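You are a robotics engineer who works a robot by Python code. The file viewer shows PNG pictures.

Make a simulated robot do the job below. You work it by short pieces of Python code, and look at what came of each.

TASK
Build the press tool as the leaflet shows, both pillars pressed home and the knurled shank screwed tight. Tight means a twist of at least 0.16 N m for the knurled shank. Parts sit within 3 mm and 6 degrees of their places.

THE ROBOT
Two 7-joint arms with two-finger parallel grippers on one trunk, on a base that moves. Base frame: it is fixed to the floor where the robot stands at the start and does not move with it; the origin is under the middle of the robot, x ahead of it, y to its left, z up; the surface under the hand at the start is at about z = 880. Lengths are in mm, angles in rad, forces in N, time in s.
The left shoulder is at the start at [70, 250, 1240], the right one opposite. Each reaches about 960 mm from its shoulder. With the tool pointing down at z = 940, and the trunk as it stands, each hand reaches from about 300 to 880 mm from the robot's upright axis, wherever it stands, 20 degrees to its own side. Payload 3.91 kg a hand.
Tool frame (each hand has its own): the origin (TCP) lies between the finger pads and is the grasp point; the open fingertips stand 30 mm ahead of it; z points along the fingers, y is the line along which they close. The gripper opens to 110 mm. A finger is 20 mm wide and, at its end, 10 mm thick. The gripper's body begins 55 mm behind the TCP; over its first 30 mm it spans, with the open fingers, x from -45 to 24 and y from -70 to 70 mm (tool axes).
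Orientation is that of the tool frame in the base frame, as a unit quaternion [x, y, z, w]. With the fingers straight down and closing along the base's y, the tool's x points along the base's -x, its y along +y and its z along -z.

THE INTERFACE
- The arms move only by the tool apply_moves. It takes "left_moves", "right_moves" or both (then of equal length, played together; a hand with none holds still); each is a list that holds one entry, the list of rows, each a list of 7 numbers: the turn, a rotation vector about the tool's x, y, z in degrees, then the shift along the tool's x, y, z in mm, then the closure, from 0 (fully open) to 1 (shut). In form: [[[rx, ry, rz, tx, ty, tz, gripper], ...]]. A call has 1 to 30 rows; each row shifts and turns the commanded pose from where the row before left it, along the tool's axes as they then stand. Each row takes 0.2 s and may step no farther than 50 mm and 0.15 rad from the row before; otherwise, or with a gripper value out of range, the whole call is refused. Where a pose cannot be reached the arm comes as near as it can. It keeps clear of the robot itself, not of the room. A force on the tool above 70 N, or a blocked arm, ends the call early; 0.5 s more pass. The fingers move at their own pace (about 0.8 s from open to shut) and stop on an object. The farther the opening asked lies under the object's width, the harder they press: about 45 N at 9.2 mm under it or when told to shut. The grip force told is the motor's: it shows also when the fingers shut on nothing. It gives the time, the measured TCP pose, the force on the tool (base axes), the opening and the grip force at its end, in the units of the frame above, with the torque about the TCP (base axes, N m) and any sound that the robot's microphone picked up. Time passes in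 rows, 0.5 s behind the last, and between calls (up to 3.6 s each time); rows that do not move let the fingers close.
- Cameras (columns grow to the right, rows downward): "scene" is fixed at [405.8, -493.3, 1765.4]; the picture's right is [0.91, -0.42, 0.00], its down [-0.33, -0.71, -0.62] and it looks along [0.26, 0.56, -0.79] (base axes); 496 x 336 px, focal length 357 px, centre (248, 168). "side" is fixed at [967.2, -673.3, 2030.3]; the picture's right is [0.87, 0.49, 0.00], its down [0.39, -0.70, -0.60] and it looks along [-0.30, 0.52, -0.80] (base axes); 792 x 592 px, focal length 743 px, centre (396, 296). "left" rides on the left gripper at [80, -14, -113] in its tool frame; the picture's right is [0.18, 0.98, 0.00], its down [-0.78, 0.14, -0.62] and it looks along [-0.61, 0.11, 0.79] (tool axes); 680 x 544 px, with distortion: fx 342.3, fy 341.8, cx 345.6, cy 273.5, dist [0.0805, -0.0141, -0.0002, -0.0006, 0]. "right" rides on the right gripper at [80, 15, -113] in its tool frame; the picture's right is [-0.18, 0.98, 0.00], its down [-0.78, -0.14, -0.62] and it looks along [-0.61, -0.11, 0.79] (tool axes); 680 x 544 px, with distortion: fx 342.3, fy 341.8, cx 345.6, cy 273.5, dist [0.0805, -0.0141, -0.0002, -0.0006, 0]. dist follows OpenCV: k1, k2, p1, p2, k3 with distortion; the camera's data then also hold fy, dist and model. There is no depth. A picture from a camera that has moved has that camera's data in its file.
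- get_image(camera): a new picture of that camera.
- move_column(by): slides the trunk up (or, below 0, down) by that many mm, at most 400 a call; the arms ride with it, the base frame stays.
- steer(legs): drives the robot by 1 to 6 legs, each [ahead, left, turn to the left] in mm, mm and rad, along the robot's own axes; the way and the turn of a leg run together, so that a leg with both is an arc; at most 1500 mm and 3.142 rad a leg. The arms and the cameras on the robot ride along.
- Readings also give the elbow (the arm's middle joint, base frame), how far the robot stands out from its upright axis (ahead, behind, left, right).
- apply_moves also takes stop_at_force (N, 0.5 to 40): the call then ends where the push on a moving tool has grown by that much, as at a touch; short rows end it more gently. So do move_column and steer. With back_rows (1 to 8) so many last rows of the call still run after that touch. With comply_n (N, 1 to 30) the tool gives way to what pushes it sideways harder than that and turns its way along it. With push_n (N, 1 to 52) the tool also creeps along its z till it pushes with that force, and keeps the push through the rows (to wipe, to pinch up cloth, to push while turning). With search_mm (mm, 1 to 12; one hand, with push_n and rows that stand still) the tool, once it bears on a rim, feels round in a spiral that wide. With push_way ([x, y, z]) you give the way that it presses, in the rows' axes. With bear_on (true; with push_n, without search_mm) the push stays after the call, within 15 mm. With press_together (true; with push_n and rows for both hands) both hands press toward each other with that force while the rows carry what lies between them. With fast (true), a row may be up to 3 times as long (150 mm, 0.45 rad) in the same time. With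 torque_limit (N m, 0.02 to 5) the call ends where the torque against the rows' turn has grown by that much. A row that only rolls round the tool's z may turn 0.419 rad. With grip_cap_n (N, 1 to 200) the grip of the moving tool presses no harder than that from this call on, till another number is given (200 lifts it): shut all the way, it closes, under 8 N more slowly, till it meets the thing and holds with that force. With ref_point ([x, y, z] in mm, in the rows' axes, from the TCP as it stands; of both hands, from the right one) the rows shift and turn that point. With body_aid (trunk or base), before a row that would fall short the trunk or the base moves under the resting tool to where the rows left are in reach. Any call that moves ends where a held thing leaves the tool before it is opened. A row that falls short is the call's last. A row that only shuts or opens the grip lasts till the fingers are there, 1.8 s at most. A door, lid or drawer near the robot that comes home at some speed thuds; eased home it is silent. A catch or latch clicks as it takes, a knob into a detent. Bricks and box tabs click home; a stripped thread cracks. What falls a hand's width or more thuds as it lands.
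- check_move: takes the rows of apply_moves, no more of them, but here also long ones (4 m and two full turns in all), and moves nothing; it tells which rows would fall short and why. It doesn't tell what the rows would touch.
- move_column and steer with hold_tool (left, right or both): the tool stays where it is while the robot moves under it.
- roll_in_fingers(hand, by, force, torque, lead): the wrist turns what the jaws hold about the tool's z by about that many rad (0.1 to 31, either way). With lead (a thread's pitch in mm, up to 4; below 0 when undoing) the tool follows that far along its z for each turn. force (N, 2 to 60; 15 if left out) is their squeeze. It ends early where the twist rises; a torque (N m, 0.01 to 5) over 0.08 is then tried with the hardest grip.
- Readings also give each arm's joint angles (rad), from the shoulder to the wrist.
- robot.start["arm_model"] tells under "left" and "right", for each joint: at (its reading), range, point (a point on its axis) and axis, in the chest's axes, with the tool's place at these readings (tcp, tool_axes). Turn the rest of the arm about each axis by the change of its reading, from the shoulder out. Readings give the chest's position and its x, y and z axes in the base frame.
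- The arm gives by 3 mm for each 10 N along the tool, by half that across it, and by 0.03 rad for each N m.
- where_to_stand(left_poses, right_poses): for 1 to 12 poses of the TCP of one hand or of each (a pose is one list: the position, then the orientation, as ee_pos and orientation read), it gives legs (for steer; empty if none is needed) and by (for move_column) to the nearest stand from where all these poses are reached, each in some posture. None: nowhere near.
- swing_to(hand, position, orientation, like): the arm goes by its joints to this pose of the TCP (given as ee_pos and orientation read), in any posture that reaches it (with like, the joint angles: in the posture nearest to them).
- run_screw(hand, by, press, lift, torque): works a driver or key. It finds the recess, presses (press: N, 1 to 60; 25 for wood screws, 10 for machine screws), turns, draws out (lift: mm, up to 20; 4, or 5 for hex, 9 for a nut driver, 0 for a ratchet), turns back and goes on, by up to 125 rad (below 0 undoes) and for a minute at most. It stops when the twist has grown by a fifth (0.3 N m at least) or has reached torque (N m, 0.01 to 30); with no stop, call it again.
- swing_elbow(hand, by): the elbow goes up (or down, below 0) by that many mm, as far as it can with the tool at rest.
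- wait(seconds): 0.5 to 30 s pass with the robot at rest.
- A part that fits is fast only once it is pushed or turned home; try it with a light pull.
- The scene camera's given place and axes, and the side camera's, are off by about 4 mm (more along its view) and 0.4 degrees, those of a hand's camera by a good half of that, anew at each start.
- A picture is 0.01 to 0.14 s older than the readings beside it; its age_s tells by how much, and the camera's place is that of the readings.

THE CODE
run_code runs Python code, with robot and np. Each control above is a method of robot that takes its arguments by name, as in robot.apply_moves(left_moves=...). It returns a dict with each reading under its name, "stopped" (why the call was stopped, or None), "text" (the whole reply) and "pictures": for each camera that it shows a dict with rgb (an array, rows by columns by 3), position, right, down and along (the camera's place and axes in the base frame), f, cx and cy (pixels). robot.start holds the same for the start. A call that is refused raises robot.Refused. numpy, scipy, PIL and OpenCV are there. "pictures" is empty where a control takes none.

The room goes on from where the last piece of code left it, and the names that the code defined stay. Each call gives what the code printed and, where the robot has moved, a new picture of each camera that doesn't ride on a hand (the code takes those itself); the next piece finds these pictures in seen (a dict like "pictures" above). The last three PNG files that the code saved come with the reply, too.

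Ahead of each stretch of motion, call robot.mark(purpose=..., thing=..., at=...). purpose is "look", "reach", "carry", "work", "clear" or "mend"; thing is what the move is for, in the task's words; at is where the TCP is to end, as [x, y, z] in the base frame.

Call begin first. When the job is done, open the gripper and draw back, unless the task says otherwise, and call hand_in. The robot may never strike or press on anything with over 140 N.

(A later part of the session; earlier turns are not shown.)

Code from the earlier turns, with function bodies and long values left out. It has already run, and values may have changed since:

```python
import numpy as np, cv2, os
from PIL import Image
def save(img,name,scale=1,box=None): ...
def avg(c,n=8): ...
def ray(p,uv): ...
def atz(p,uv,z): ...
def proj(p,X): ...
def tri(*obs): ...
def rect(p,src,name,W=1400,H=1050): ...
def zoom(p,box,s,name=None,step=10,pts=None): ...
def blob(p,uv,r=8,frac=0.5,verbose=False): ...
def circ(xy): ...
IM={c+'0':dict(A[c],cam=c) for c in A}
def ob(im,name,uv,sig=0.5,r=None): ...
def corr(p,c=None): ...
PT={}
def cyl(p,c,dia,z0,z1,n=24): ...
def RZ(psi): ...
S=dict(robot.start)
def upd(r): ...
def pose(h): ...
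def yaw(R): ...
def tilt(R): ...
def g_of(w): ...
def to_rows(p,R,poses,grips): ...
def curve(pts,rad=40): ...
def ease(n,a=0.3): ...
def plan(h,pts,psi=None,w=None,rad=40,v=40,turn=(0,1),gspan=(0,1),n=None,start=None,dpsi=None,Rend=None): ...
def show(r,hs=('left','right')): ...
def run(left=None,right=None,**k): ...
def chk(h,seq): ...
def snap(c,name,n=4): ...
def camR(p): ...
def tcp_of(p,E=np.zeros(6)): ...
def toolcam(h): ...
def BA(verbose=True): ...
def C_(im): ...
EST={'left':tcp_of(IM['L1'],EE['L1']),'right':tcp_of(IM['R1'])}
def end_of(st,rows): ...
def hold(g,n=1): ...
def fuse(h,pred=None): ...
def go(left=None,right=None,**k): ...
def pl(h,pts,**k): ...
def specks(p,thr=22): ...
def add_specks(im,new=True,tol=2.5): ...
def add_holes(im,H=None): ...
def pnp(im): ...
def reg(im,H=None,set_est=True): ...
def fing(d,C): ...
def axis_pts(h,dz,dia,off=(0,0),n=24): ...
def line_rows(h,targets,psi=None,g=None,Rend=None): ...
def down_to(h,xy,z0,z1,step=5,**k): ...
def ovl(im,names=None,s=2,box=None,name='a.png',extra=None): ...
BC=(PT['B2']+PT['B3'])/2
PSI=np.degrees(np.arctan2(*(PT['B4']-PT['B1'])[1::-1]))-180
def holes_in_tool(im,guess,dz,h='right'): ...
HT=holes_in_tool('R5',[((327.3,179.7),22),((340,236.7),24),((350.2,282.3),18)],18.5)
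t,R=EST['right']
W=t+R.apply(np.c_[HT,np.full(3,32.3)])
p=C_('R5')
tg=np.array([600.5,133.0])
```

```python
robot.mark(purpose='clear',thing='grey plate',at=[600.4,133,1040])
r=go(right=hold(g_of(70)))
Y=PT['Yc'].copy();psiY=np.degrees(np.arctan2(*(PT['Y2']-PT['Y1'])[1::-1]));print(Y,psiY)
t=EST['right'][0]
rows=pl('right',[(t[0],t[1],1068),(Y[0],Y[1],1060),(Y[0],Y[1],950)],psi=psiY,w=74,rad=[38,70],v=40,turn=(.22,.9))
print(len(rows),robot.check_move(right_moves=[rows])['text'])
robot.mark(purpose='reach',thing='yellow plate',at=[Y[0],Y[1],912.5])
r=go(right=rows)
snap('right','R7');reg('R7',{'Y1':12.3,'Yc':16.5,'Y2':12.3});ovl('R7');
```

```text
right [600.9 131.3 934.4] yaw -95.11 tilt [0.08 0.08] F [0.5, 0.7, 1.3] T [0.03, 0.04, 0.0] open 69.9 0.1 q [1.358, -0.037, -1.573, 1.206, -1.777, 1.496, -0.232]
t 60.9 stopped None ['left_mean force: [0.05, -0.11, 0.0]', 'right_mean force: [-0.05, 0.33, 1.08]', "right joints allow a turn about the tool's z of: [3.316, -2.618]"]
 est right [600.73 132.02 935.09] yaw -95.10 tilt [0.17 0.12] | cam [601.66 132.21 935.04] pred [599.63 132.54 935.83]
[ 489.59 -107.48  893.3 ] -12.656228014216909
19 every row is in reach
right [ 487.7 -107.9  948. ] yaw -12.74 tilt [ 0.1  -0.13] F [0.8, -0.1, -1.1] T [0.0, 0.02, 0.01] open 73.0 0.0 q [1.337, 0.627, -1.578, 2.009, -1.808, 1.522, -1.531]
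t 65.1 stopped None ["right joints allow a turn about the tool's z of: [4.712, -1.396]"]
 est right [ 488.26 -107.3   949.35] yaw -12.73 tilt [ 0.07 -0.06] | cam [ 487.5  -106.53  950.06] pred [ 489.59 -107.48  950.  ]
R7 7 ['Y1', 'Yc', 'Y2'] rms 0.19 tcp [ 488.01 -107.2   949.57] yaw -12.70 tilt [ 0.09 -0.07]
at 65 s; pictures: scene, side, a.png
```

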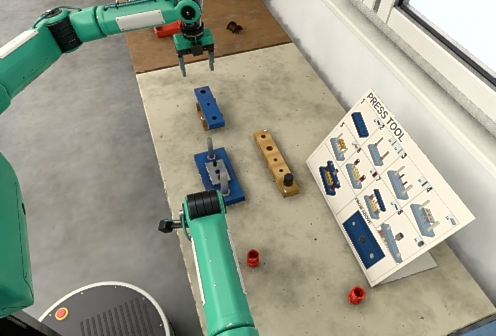

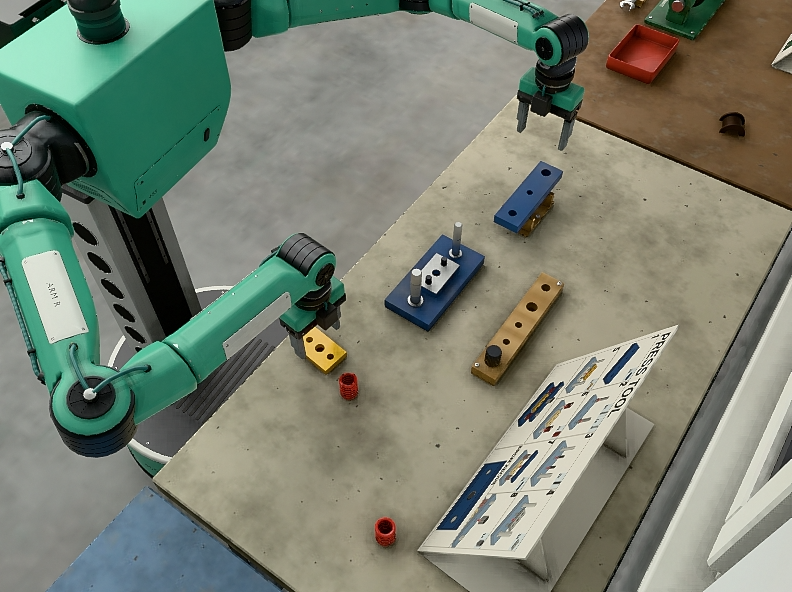

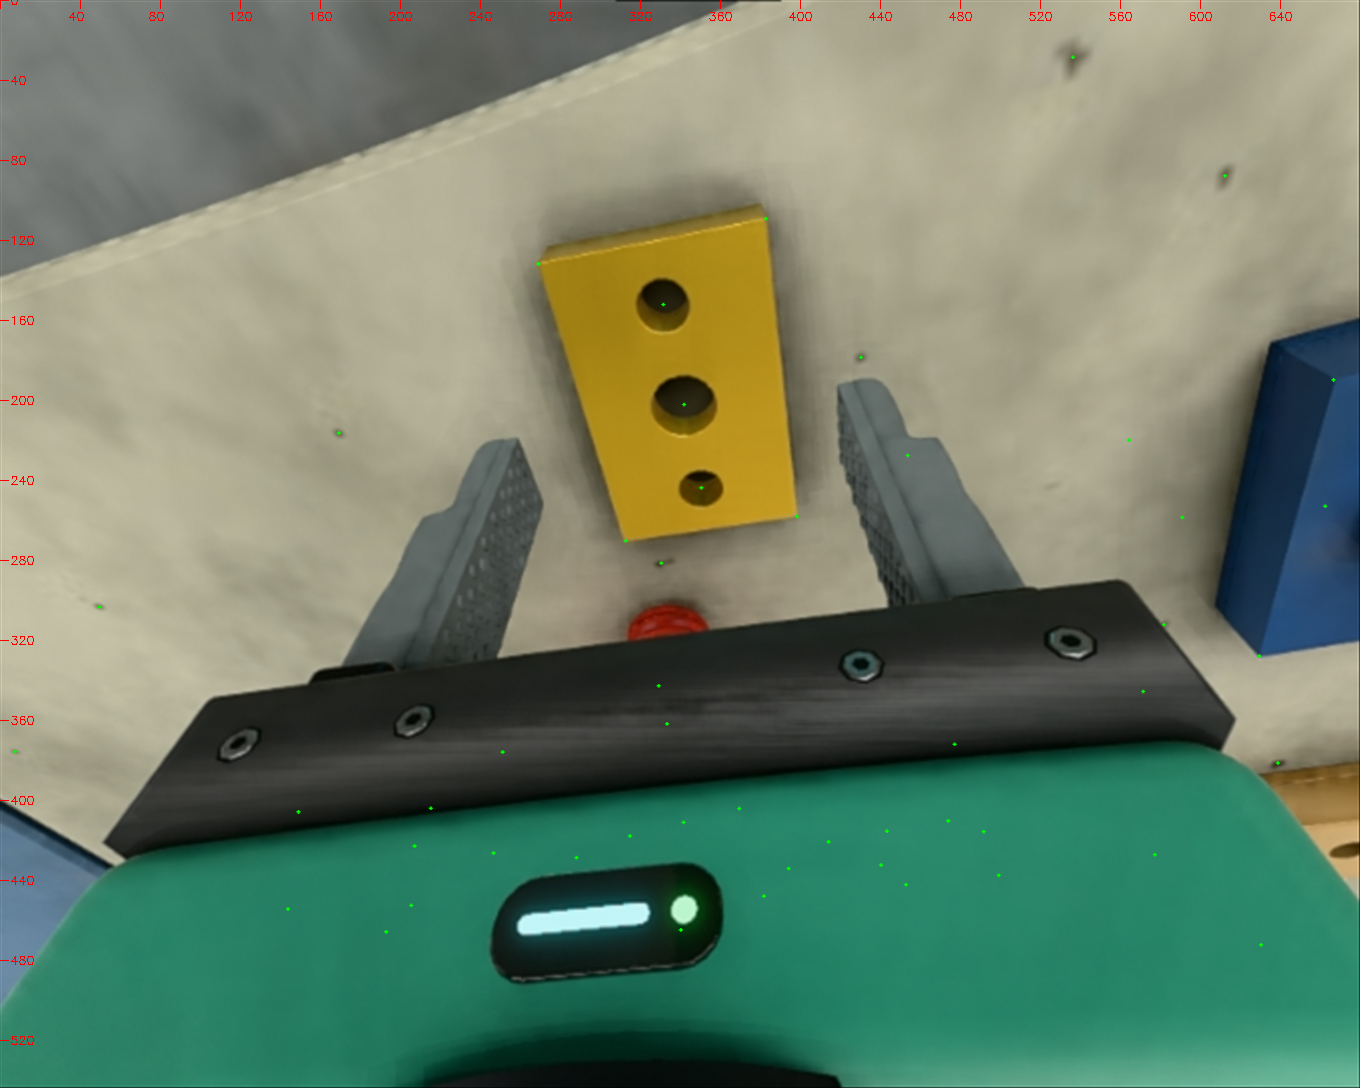

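```python
r=go(right=pl('right',[(Y[0],Y[1],912.5)],psi=psiY,w=66,v=18)+hold(1))
snap('right','R8');reg('R8',{'Yc':16.5});zg=EST['right'][0][2]
if 50<S['right_opening']<57:
    robot.mark(purpose='carry',thing='yellow plate',at=[BC[0],BC[1],950])
    t=EST['right'][0]
    rows=pl('right',[(t[0],t[1],1000),(540,0,1054),(BC[0]+.3,BC[1],1054),(BC[0]+.3,BC[1],971)],psi=PSI,rad=[60,50,30],v=36,turn=(.06,.72))
    print(len(rows),robot.check_move(right_moves=[rows])['text'])
    r=go(right=rows)
    snap('right','R9');reg('R9',{'B2':0.1})
    dz=zg-893.4
    HT=holes_in_tool('R9',[((327.3,179.7),22),((340,236.7),24),((350.2,282.3),18)],dz)
    t,R=EST['right'];W=t+R.apply(np.c_[HT,np.full(3,dz+13.8)]);print(W,PT['B3'],PT['B2'])
    p=C_('R9')
    ovl('R9',[],4,(230,0,420,320),'a.png',np.vstack([cyl(p,PT['B4'],11.8,991.4,991.4),cyl(p,PT['B4'],25.5,907,907),cyl(p,PT['B3'],9.5,932.8,932.8)]+[proj(p,axis_pts('right',dz,d_,h_)) for h_,d_ in zip(HT,(12.5,16.5,12.5))]));
```

```text
right [ 489.7 -107.1  910.5] yaw -12.74 tilt [-0.14 -0.22] F [0.2, 0.2, -0.2] T [0.05, -0.08, 0.04] open 53.9 45.3 q [1.285, 0.616, -1.613, 1.97, -1.869, 1.475, -1.548]
t 67.0 stopped None ["right joints allow a turn about the tool's z of: [4.712, -1.396]"]
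 est right [ 489.47 -107.71  911.81] yaw -12.68 tilt [-0.12 -0.14] | cam [ 489.13 -108.56  912.42] pred [ 489.59 -107.48  912.5 ]
R8 2 [] rms 0.06 tcp [ 489.55 -107.46  911.96] yaw -12.64 tilt [-0.22 -0.18]
20 every row is in reach
right [600.1 132.7 971.2] yaw -95.68 tilt [-0.08  0.08] F [-0.5, 0.3, -4.5] T [0.03, 0.0, -0.01] open 53.9 45.4 q [1.386, -0.035, -1.511, 1.227, -1.772, 1.564, -0.215]
t 71.4 stopped None ["right joints allow a turn about the tool's z of: [3.316, -2.793]"]
 est right [600.65 133.39 970.94] yaw -95.65 tilt [-0.    0.09] | cam [601.4  134.47 970.62] pred [600.45 132.99 971.  ]
R9 4 [] rms 0.13 tcp [601.94 133.72 971.52] yaw -95.67 tilt [0.1  0.14]
  hole [26.59 -0.25] dia 12.88
  hole [-0.46 -0.22] dia 17.59
  hole [-27.47  -0.21] dia 12.58
[[604.38 160.29 939.23]
 [601.73 133.36 939.16]
 [599.07 106.48 939.09]] [602.76 159.82 903.56] [597.53 106.16 903.56]
at 71 s; pictures: scene, side, a.png
```

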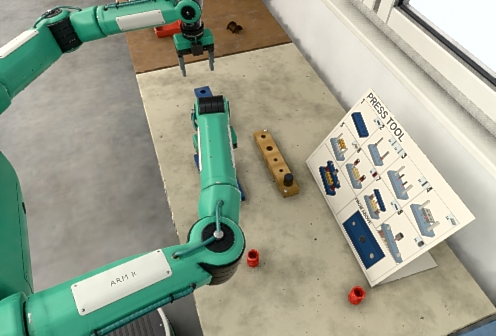

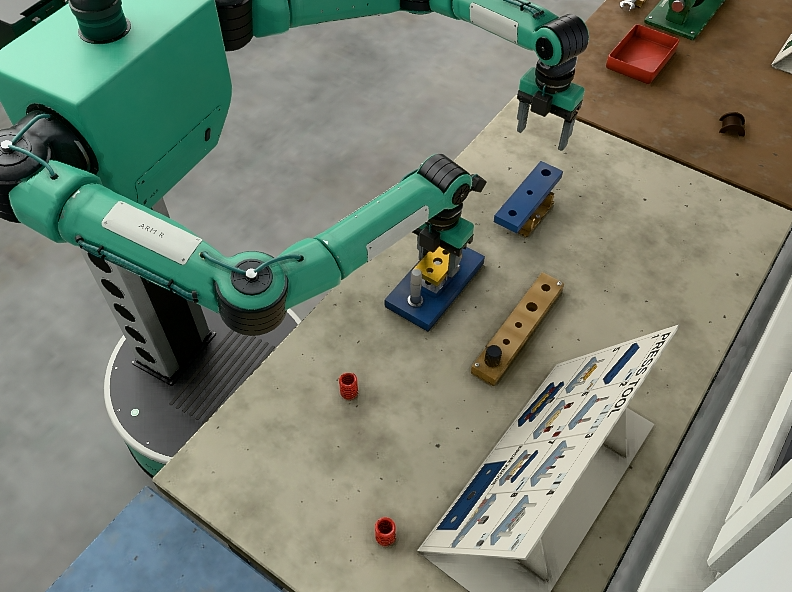

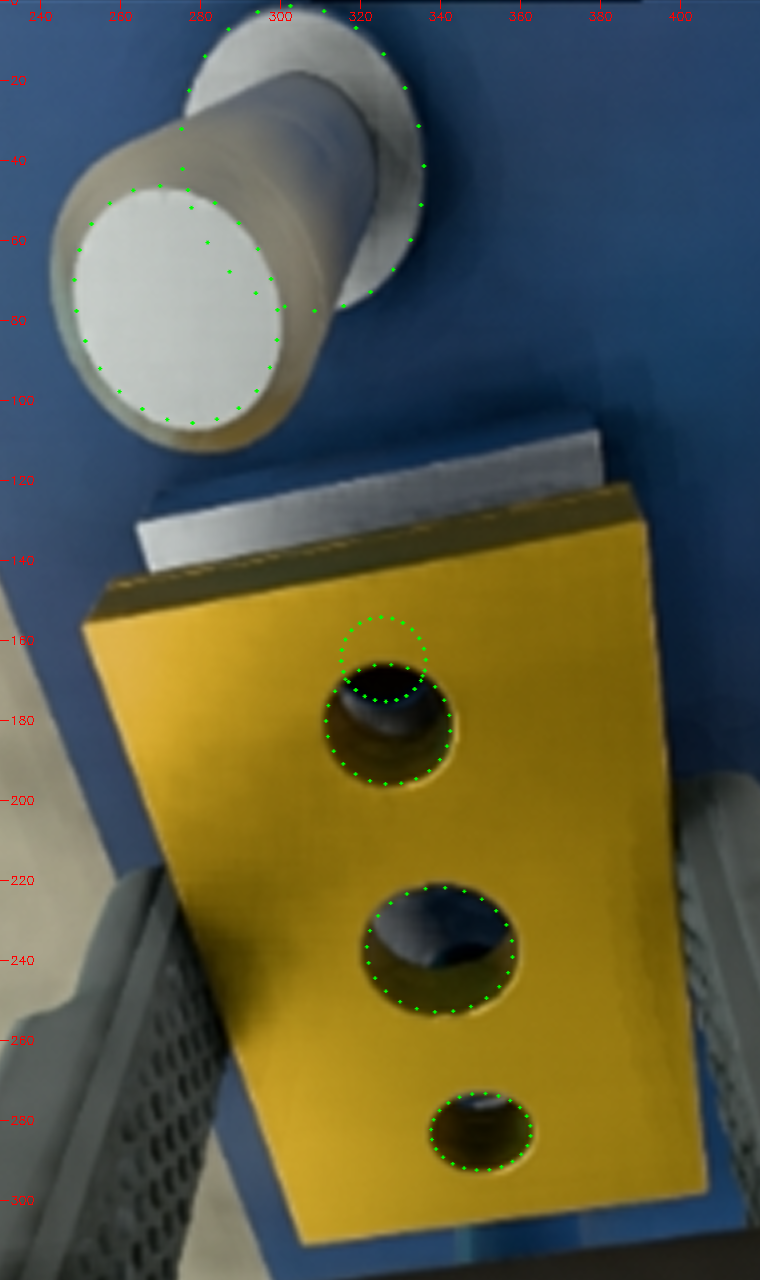

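```python
tg=np.array([600.4,133.3])
r=go(right=down_to('right',tg,969,946,psi=-95.6),stop_at_force=10)
snap('right','R10');reg('R10',{'B2':0.1},set_est=False);ovl('R10',[],4,(200,40,460,340));
tc=toolcam('right');a=np.linspace(0,2*np.pi,24,endpoint=False)
def ring(c,d_,z): return proj(tc,np.c_[c[0]+d_/2*np.cos(a),c[1]+d_/2*np.sin(a),np.full(24,z)])
Image.fromarray(np.hstack([zoom(IM['R4'],(300,150,380,300),7,pts=np.vstack([ring((.09,-.27),16.7,32.3),ring((27.1,-.23),12.9,32.3)])),zoom(IM['R8'],(300,150,380,300),7,pts=np.vstack([ring((-.46,-.22),17.5,32.3),ring((26.6,-.25),12.9,32.3)]))])).save('b.png')
```

```text
right [599.5 130.7 948.9] yaw -95.59 tilt [-0.08  0.08] F [1.0, -1.3, 4.6] T [-0.32, 0.23, 0.06] open 53.9 45.1 q [1.358, -0.038, -1.532, 1.213, -1.787, 1.536, -0.223]
t 72.9 stopped None ["right joints allow a turn about the tool's z of: [3.316, -2.793]"]
 est right [599.85 131.84 949.28] yaw -95.58 tilt [-0.14  0.16] | cam [600.21 132.99 949.67] pred [600.4 133.3 946. ]
R10 5 [] rms 0.17 tcp [600.45 132.82 949.99] yaw -95.56 tilt [-0.13  0.16]
at 73 s; pictures: scene, side, a.png, b.png
```

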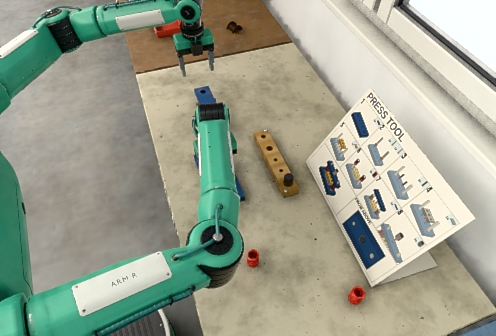

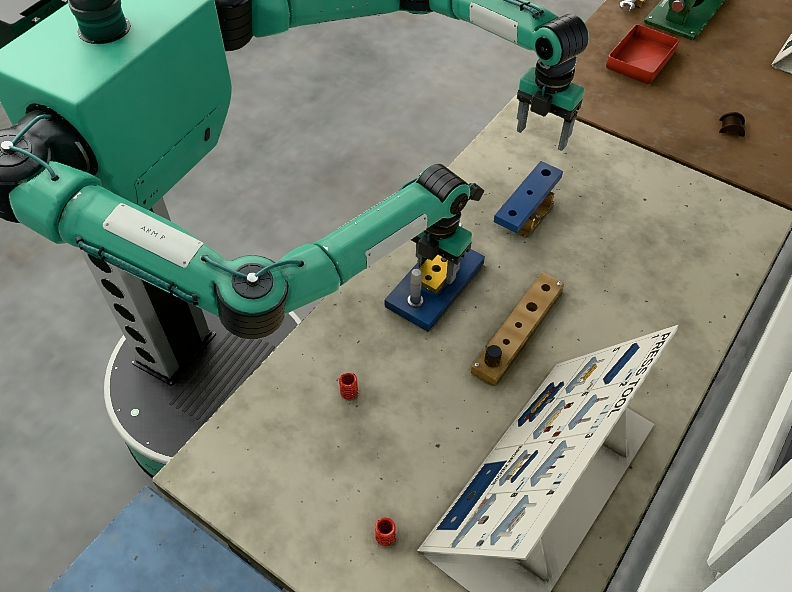

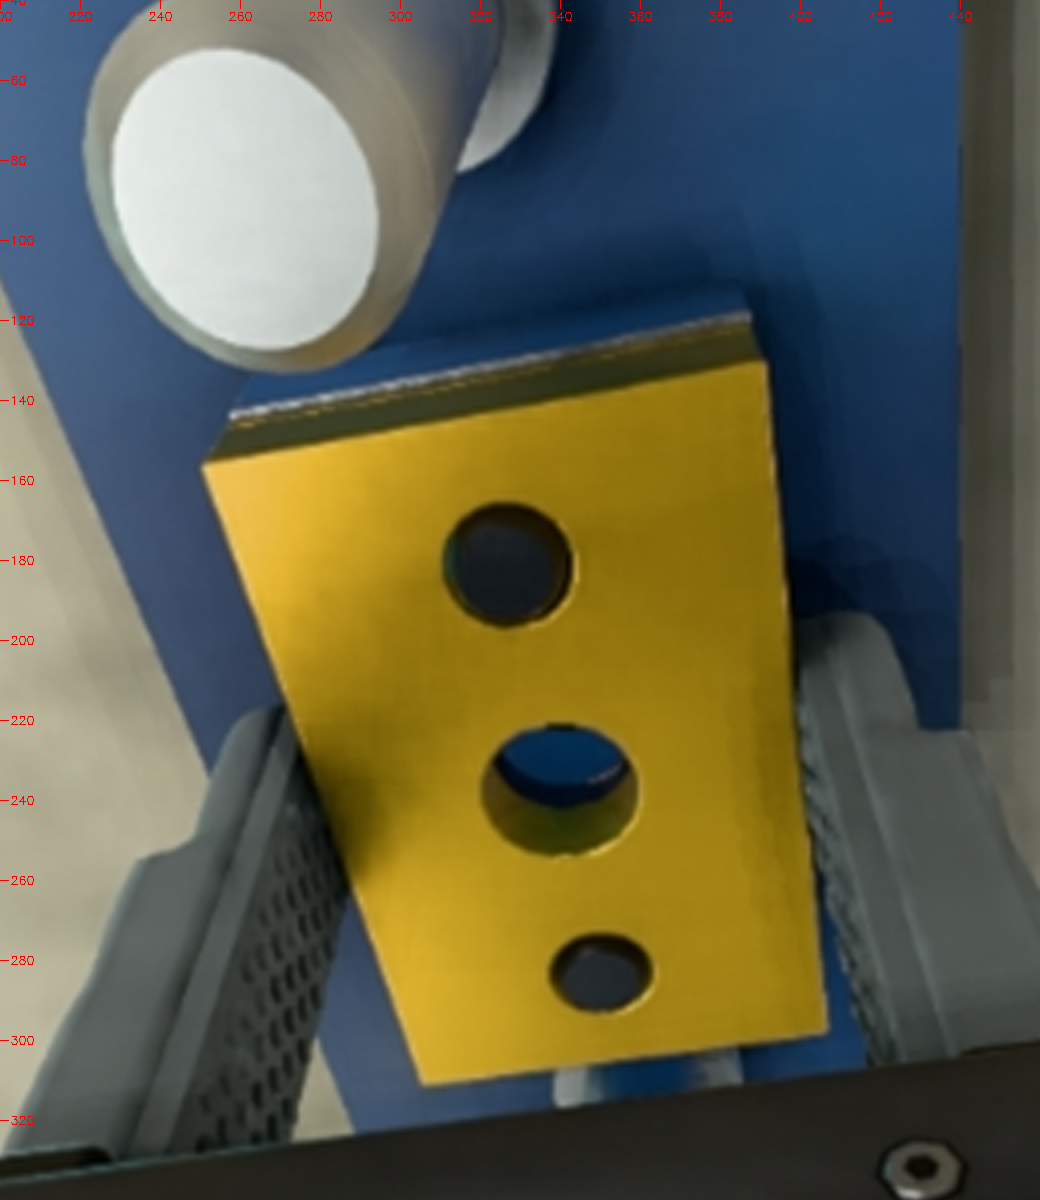

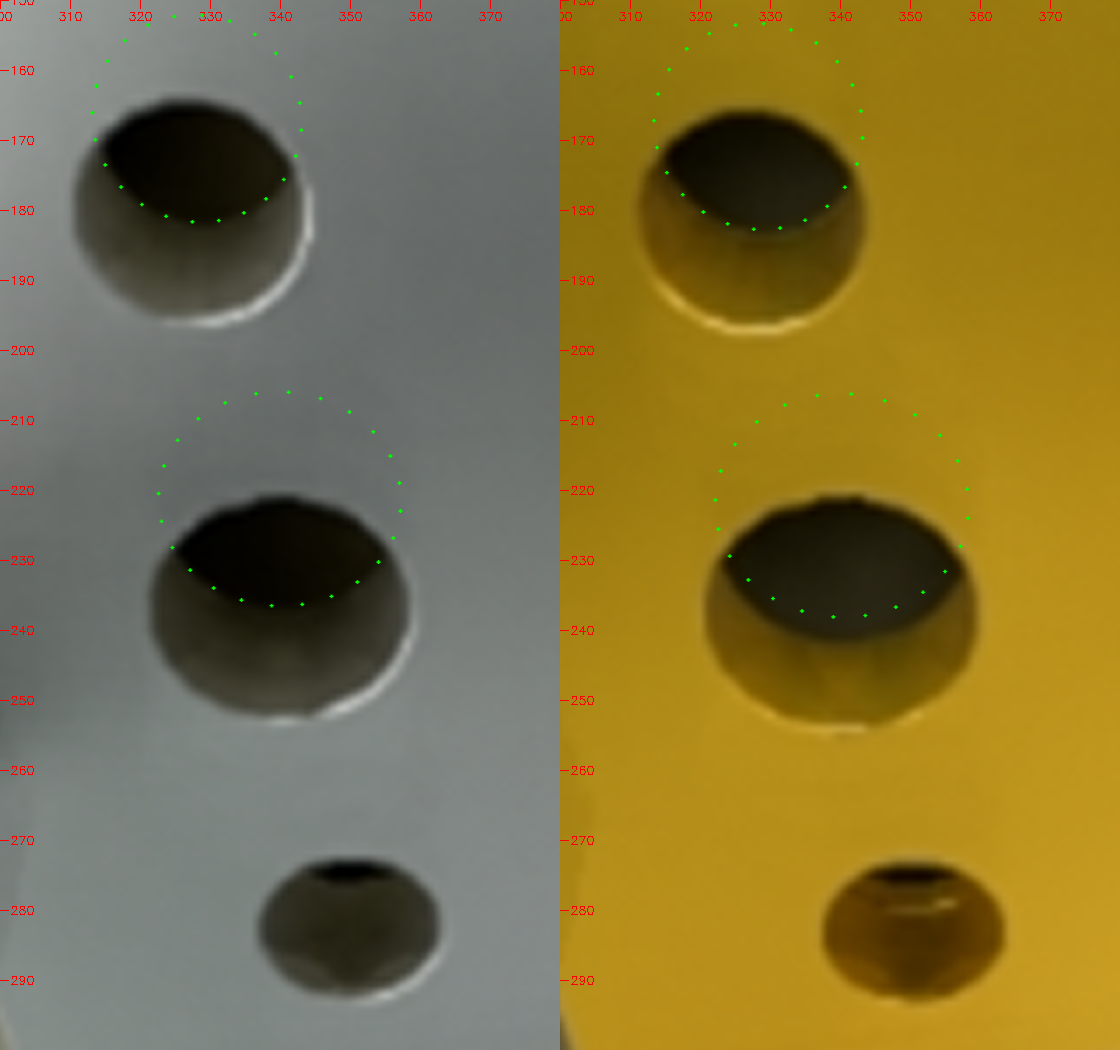

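```python
o1=zoom(IM['L15'],(590,370,680,480),8);o2=zoom(IM['left0'],(0,260,90,370),8)
Image.fromarray(np.hstack([o1[::-1,::-1],o2[::-1,::-1]])).save('a.png')
Image.fromarray(np.clip(IM['R7']['rgb'],0,255).astype(np.uint8)[::-1,::-1].copy()).save('b.png')
```

```text
at 73 s; pictures: a.png, b.png
```

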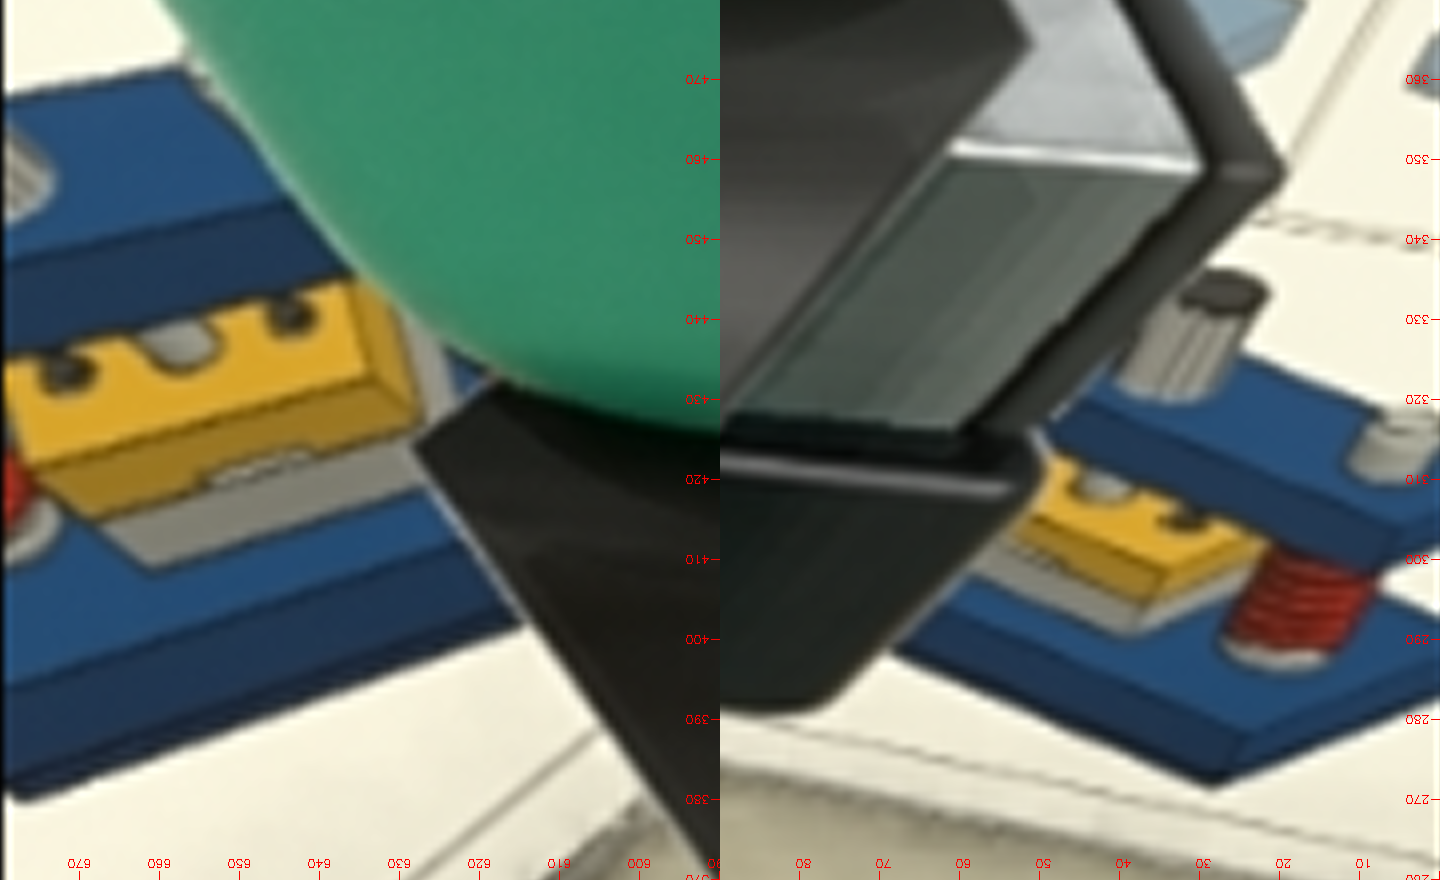

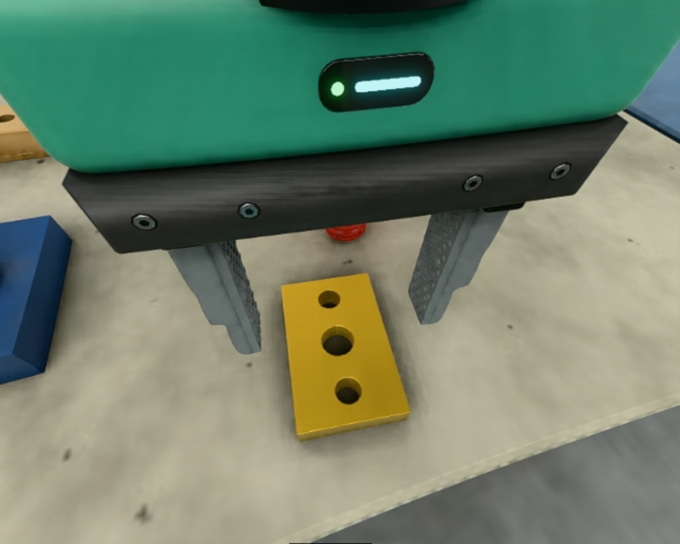

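```python
robot.mark(purpose='clear',thing='yellow plate',at=[600.4,133,1040])
r=go(right=hold(g_of(68)))
S1=PT['S1'].copy();t=EST['right'][0]
rows=pl('right',[(t[0],t[1],1068),(S1[0],S1[1],1060),(S1[0],S1[1],960)],psi=PSI,w=52,rad=[38,70],v=40,gspan=(.25,.9))
print(len(rows),robot.check_move(right_moves=[rows])['text'])
robot.mark(purpose='reach',thing='first spring',at=[S1[0],S1[1],921])
r=go(right=rows)
snap('right','R11');reg('R11',{'B2':0.1});p=C_('R11');ovl('R11',name='b.png')
ovl('R11',['S1'],7,(280,130,410,280),'a.png',np.vstack([cyl(p,S1,32,879.7,S1[2]),cyl(p,S1,22,S1[2],S1[2])]));
```

```text
right [599.4 131.  948.9] yaw -95.59 tilt [-0.24  0.09] F [0.1, -0.3, -0.2] T [0.02, 0.0, 0.02] open 67.7 0.0 q [1.358, -0.037, -1.532, 1.215, -1.785, 1.536, -0.222]
t 73.9 stopped None ['left_mean force: [0.15, 0.4, 0.45]', 'right_mean force: [0.36, -0.09, -0.56]', "right joints allow a turn about the tool's z of: [3.316, -2.793]"]
 est right [599.76 132.01 949.32] yaw -95.60 tilt [-0.21  0.14] | cam [600.04 133.18 949.78] pred [599.85 131.84 949.28]
16 every row is in reach
right [ 578.4 -152.2  956.3] yaw -95.75 tilt [ 0.32 -0.02] F [0.1, 1.0, 1.1] T [0.01, 0.01, -0.03] open 52.2 0.0 q [1.319, 0.649, -1.478, 1.766, -1.787, 1.545, -0.361]
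t 77.6 stopped None ["right joints allow a turn about the tool's z of: [3.491, -2.618]"]
 est right [ 578.09 -151.78  956.95] yaw -95.69 tilt [0.36 0.01] | cam [ 577.79 -151.36  957.59] pred [ 578.89 -151.89  960.  ]
R11 3 [] rms 0.17 tcp [ 579.32 -151.29  957.49] yaw -95.62 tilt [0.42 0.04]
at 78 s; pictures: scene, side, b.png, a.png
```

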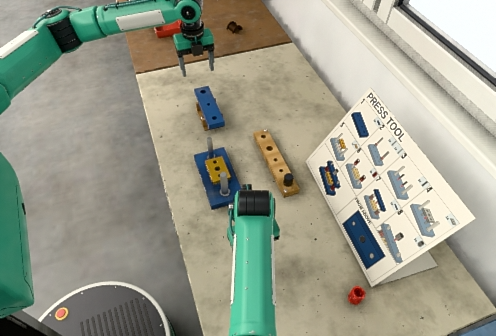

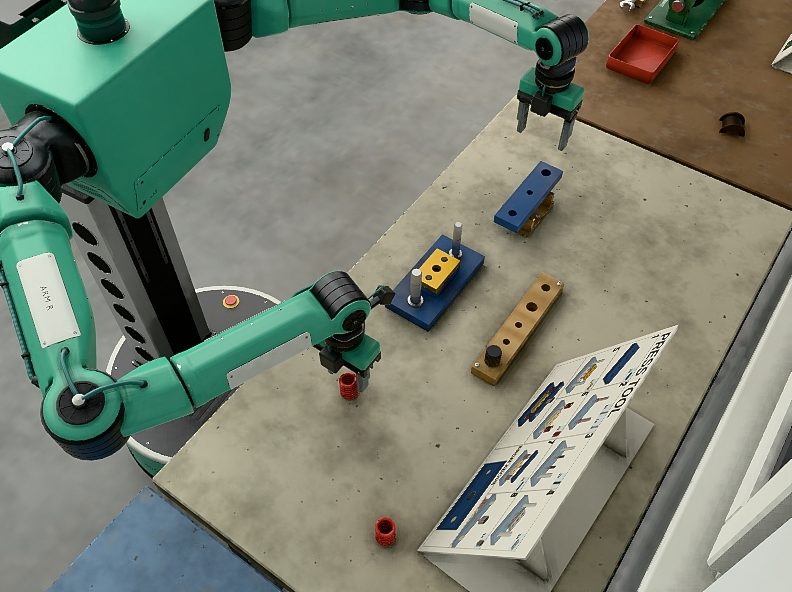

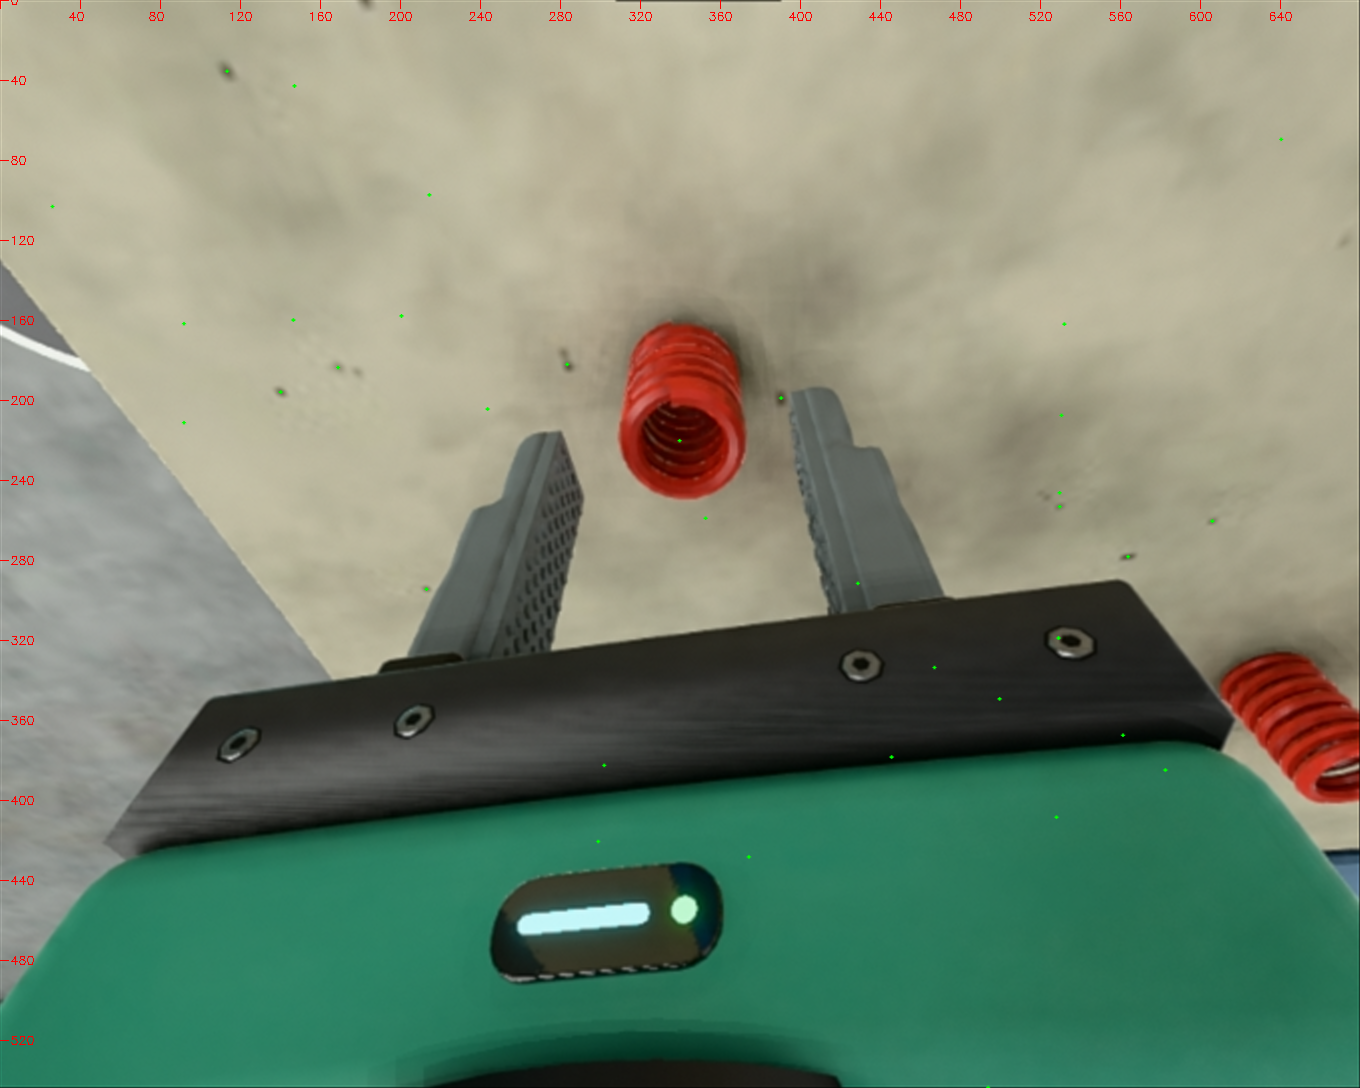

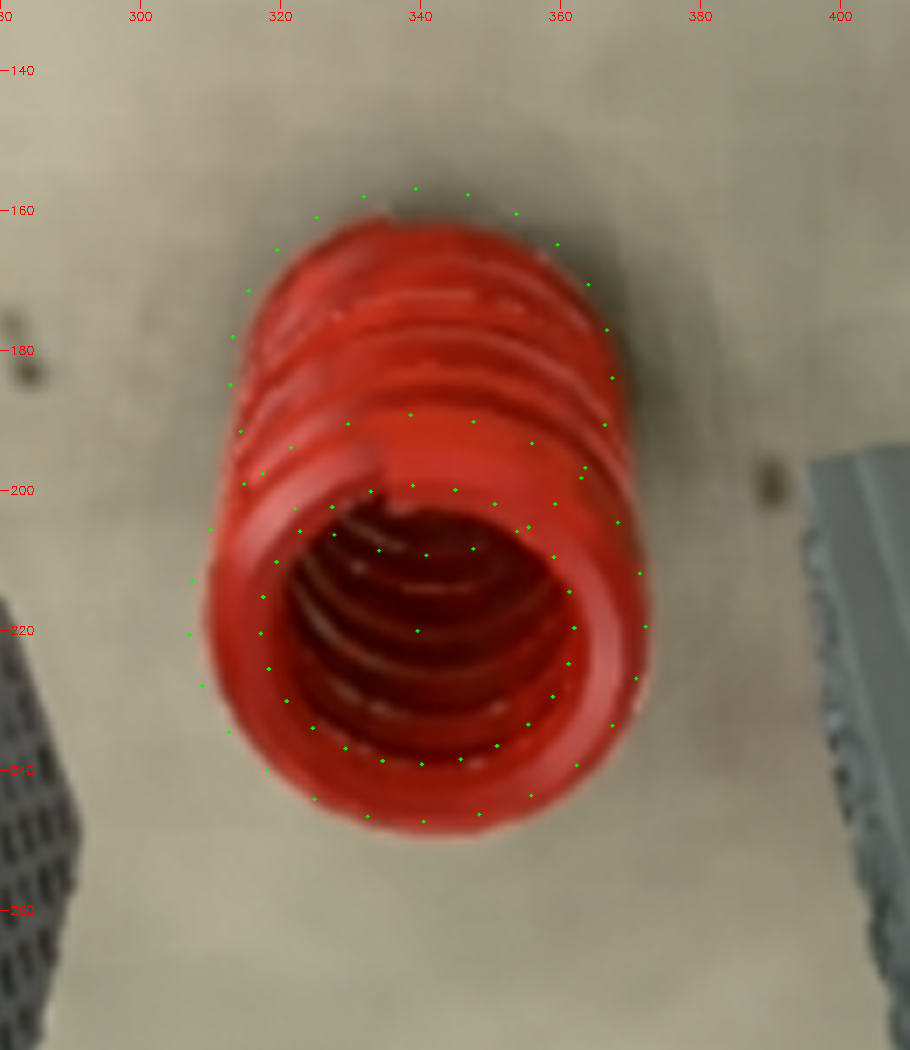

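```python
S1=atz(C_('R11'),(341.2,221.3),922.1);print(S1)
r=go(right=pl('right',[(S1[0],S1[1],921)],psi=PSI,w=42,v=18)+hold(1))
snap('right','R12');reg('R12',{'B2':0.1});t,R=EST['right'];off=R.inv().apply(S1-t);print('spring in tool',off);zg=t[2]
B4=PT['B4'].copy()
if 26<S['right_opening']<35:
    robot.mark(purpose='carry',thing='first spring',at=[B4[0],B4[1],949])
    tg=B4[:2]-RZ(PSI).apply([off[0],0,0])[:2]
    rows=pl('right',[(t[0],t[1],1010),(590,0,1066),(tg[0],tg[1],1066),(tg[0],tg[1],1039)],psi=PSI,rad=[70,50,22],v=38)
    c=robot.check_move(right_moves=[rows])['text'];print(len(rows),c)
    if c.startswith('every'):
        r=go(right=rows)
        snap('right','R13');reg('R13',{'B2':0.1});p=C_('R13');ovl('R13',name='b.png')
        o1=ovl('R13',[],6,(280,130,410,330),None,np.vstack([cyl(p,B4,11.8,991.4,991.4),cyl(p,B4,25.5,907,907),proj(p,axis_pts('right',zg-922.1,31,(off[0],0))),proj(p,axis_pts('right',zg-879.7,31,(off[0],0)))]))
        Image.fromarray(np.hstack([o1,zoom(IM['R12'],(280,130,410,330),6)])).save('a.png')
```

```text
[ 579.46 -152.77  922.1 ]
right [ 578.5 -155.2  918.8] yaw -95.68 tilt [-0.01 -0.16] F [0.2, 0.0, 0.1] T [0.0, -0.04, 0.0] open 30.6 44.9 q [1.272, 0.642, -1.504, 1.737, -1.829, 1.499, -0.375]
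t 79.3 stopped None ["right joints allow a turn about the tool's z of: [3.491, -2.618]"]
 est right [ 578.75 -153.57  920.34] yaw -95.65 tilt [ 0.01 -0.06] | cam [ 578.28 -152.75  921.21] pred [ 579.46 -152.77  921.  ]
R12 7 [] rms 0.24 tcp [ 579.34 -153.38  921.24] yaw -95.69 tilt [ 0.03 -0.05]
spring in tool [ 0.63  0.06 -0.86]
16 every row is in reach
right [ 604.   202.6 1036.1] yaw -95.68 tilt [-0.01 -0.16] F [-1.2, 0.2, -1.8] T [-0.06, 0.03, -0.01] open 30.6 45.0 q [1.487, -0.229, -1.468, 1.0, -1.709, 1.628, -0.251]
t 82.9 stopped None ["right joints allow a turn about the tool's z of: [3.316, -2.618]"]
 est right [ 604.34  203.84 1036.43] yaw -95.68 tilt [-0.05 -0.13] | cam [ 604.68  205.09 1036.77] pred [ 606.77  202.   1039.  ]
R13 4 [] rms 0.09 tcp [ 605.2   203.67 1037.03] yaw -95.67 tilt [-0.07 -0.14]
at 83 s; pictures: scene, side, b.png, a.png
```

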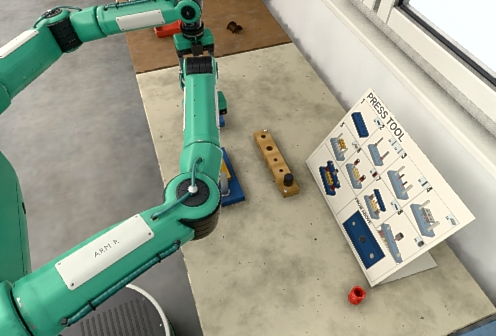

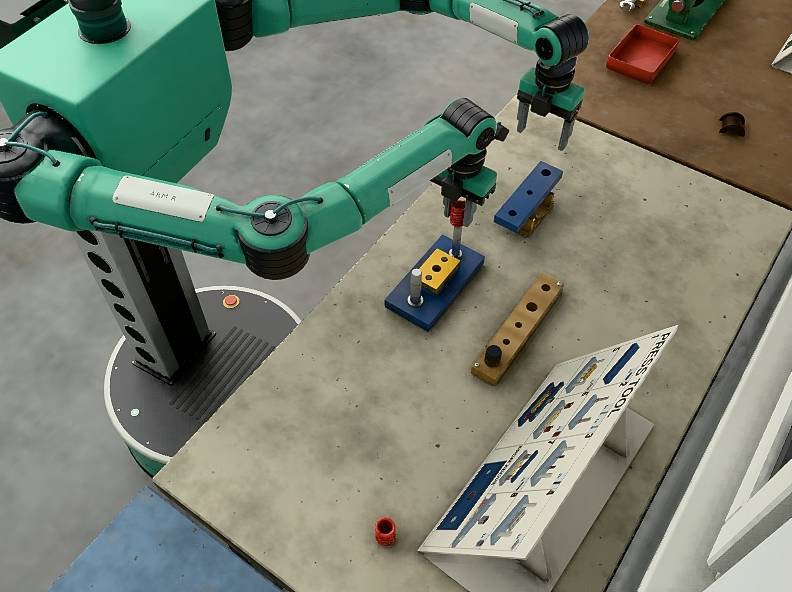

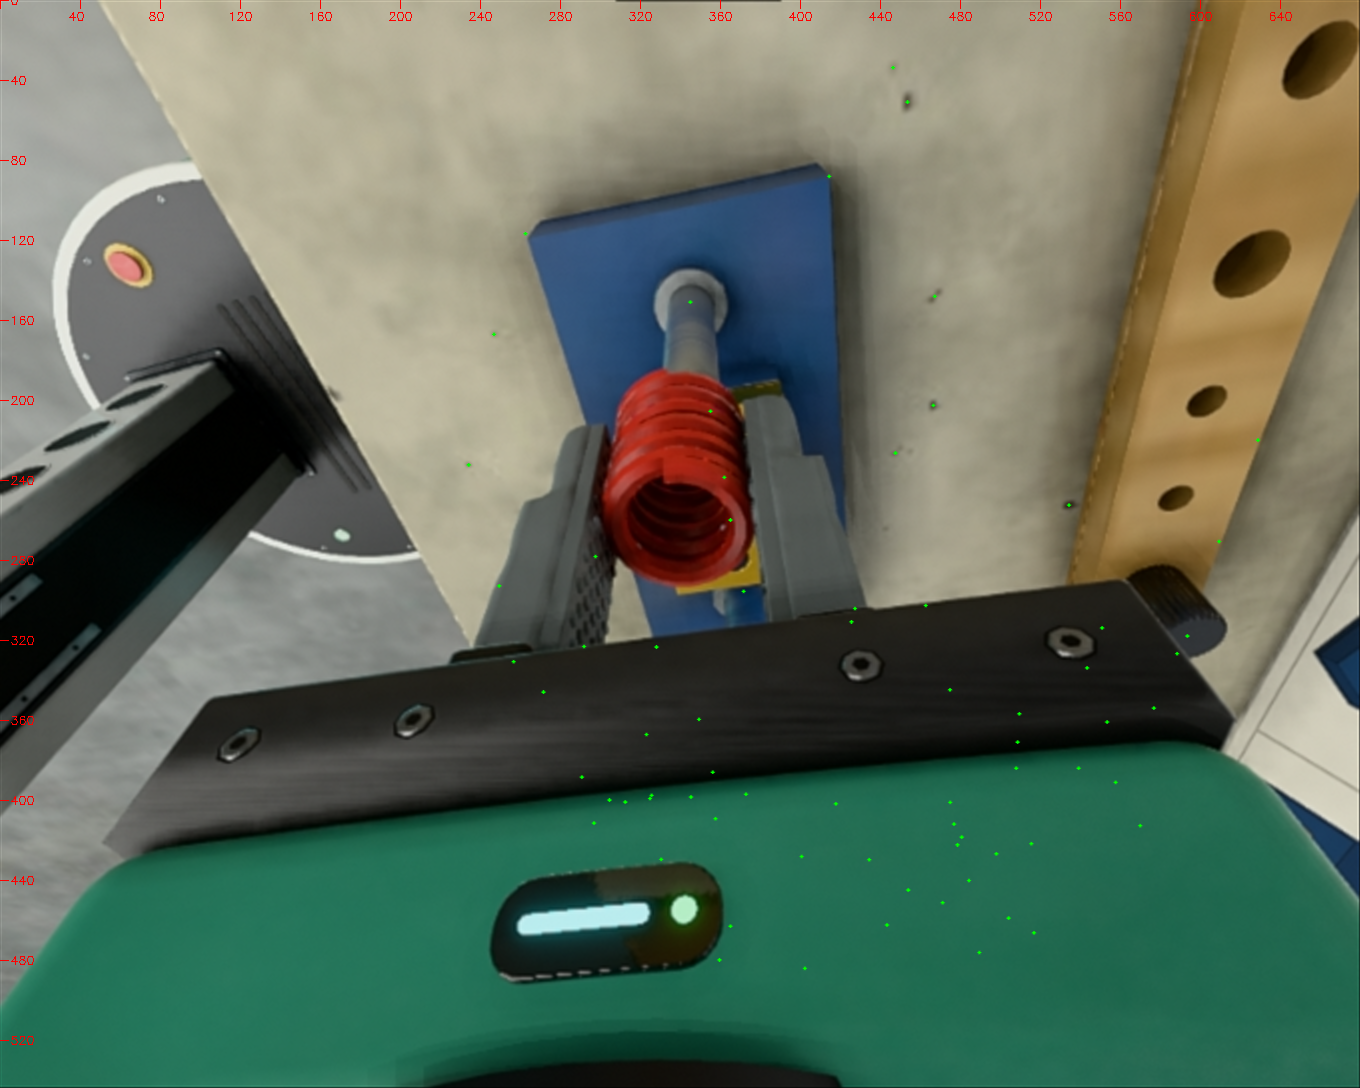

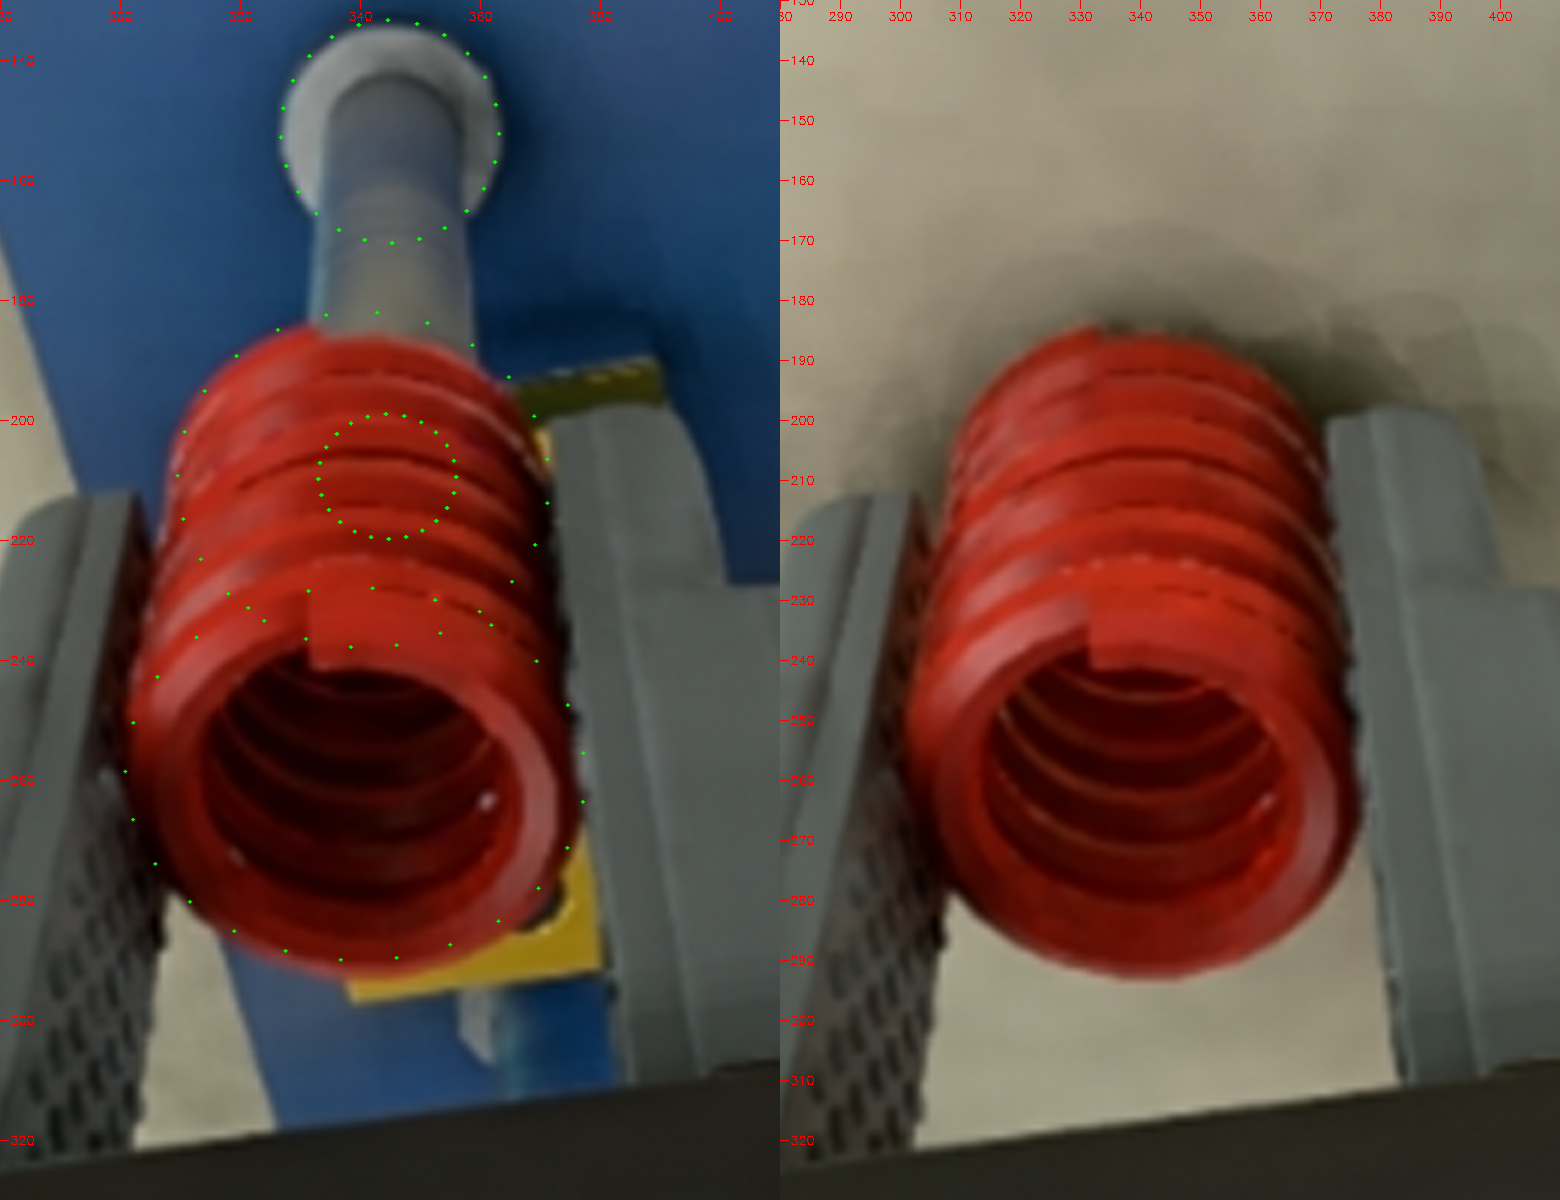

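```python
tg=np.array([606.95,202.4])
r=go(right=down_to('right',tg,1035,945,step=6,psi=PSI),stop_at_force=8)
snap('right','R14');reg('R14',{'B2':0.1},set_est=False);p=C_('R14')
ovl('R14',[],6,(270,150,410,340),'a.png',np.vstack([cyl(p,B4,11.8,991.4,991.4),cyl(p,B4,25.5,907,907)]));
```

```text
right [606.7 202.4 949.2] yaw -95.11 tilt [-0.09 -0.24] F [-0.3, 0.6, 1.0] T [0.02, 0.0, -0.01] open 30.6 45.3 q [1.375, -0.237, -1.55, 0.948, -1.766, 1.515, -0.291]
t 87.5 stopped stopped in row 16 (right hand): the force on the tool changed by as much as was asked; the commanded pose now lies on the row's line, as far along as the tool got ["right joints allow a turn about the tool's z of: [3.316, -2.618]", "stopped in row 16 (right hand): the force on the tool changed by as much as was asked; the commanded pose now lies on the row's line, as far along as the tool got"]
 est right [607.18 202.02 949.32] yaw -95.10 tilt [-0.09 -0.2 ] | cam [607.67 201.65 949.45] pred None
R14 4 [] rms 0.04 tcp [608.02 202.2  949.98] yaw -95.10 tilt [-0.09 -0.15]
at 88 s; pictures: scene, side, a.png
```

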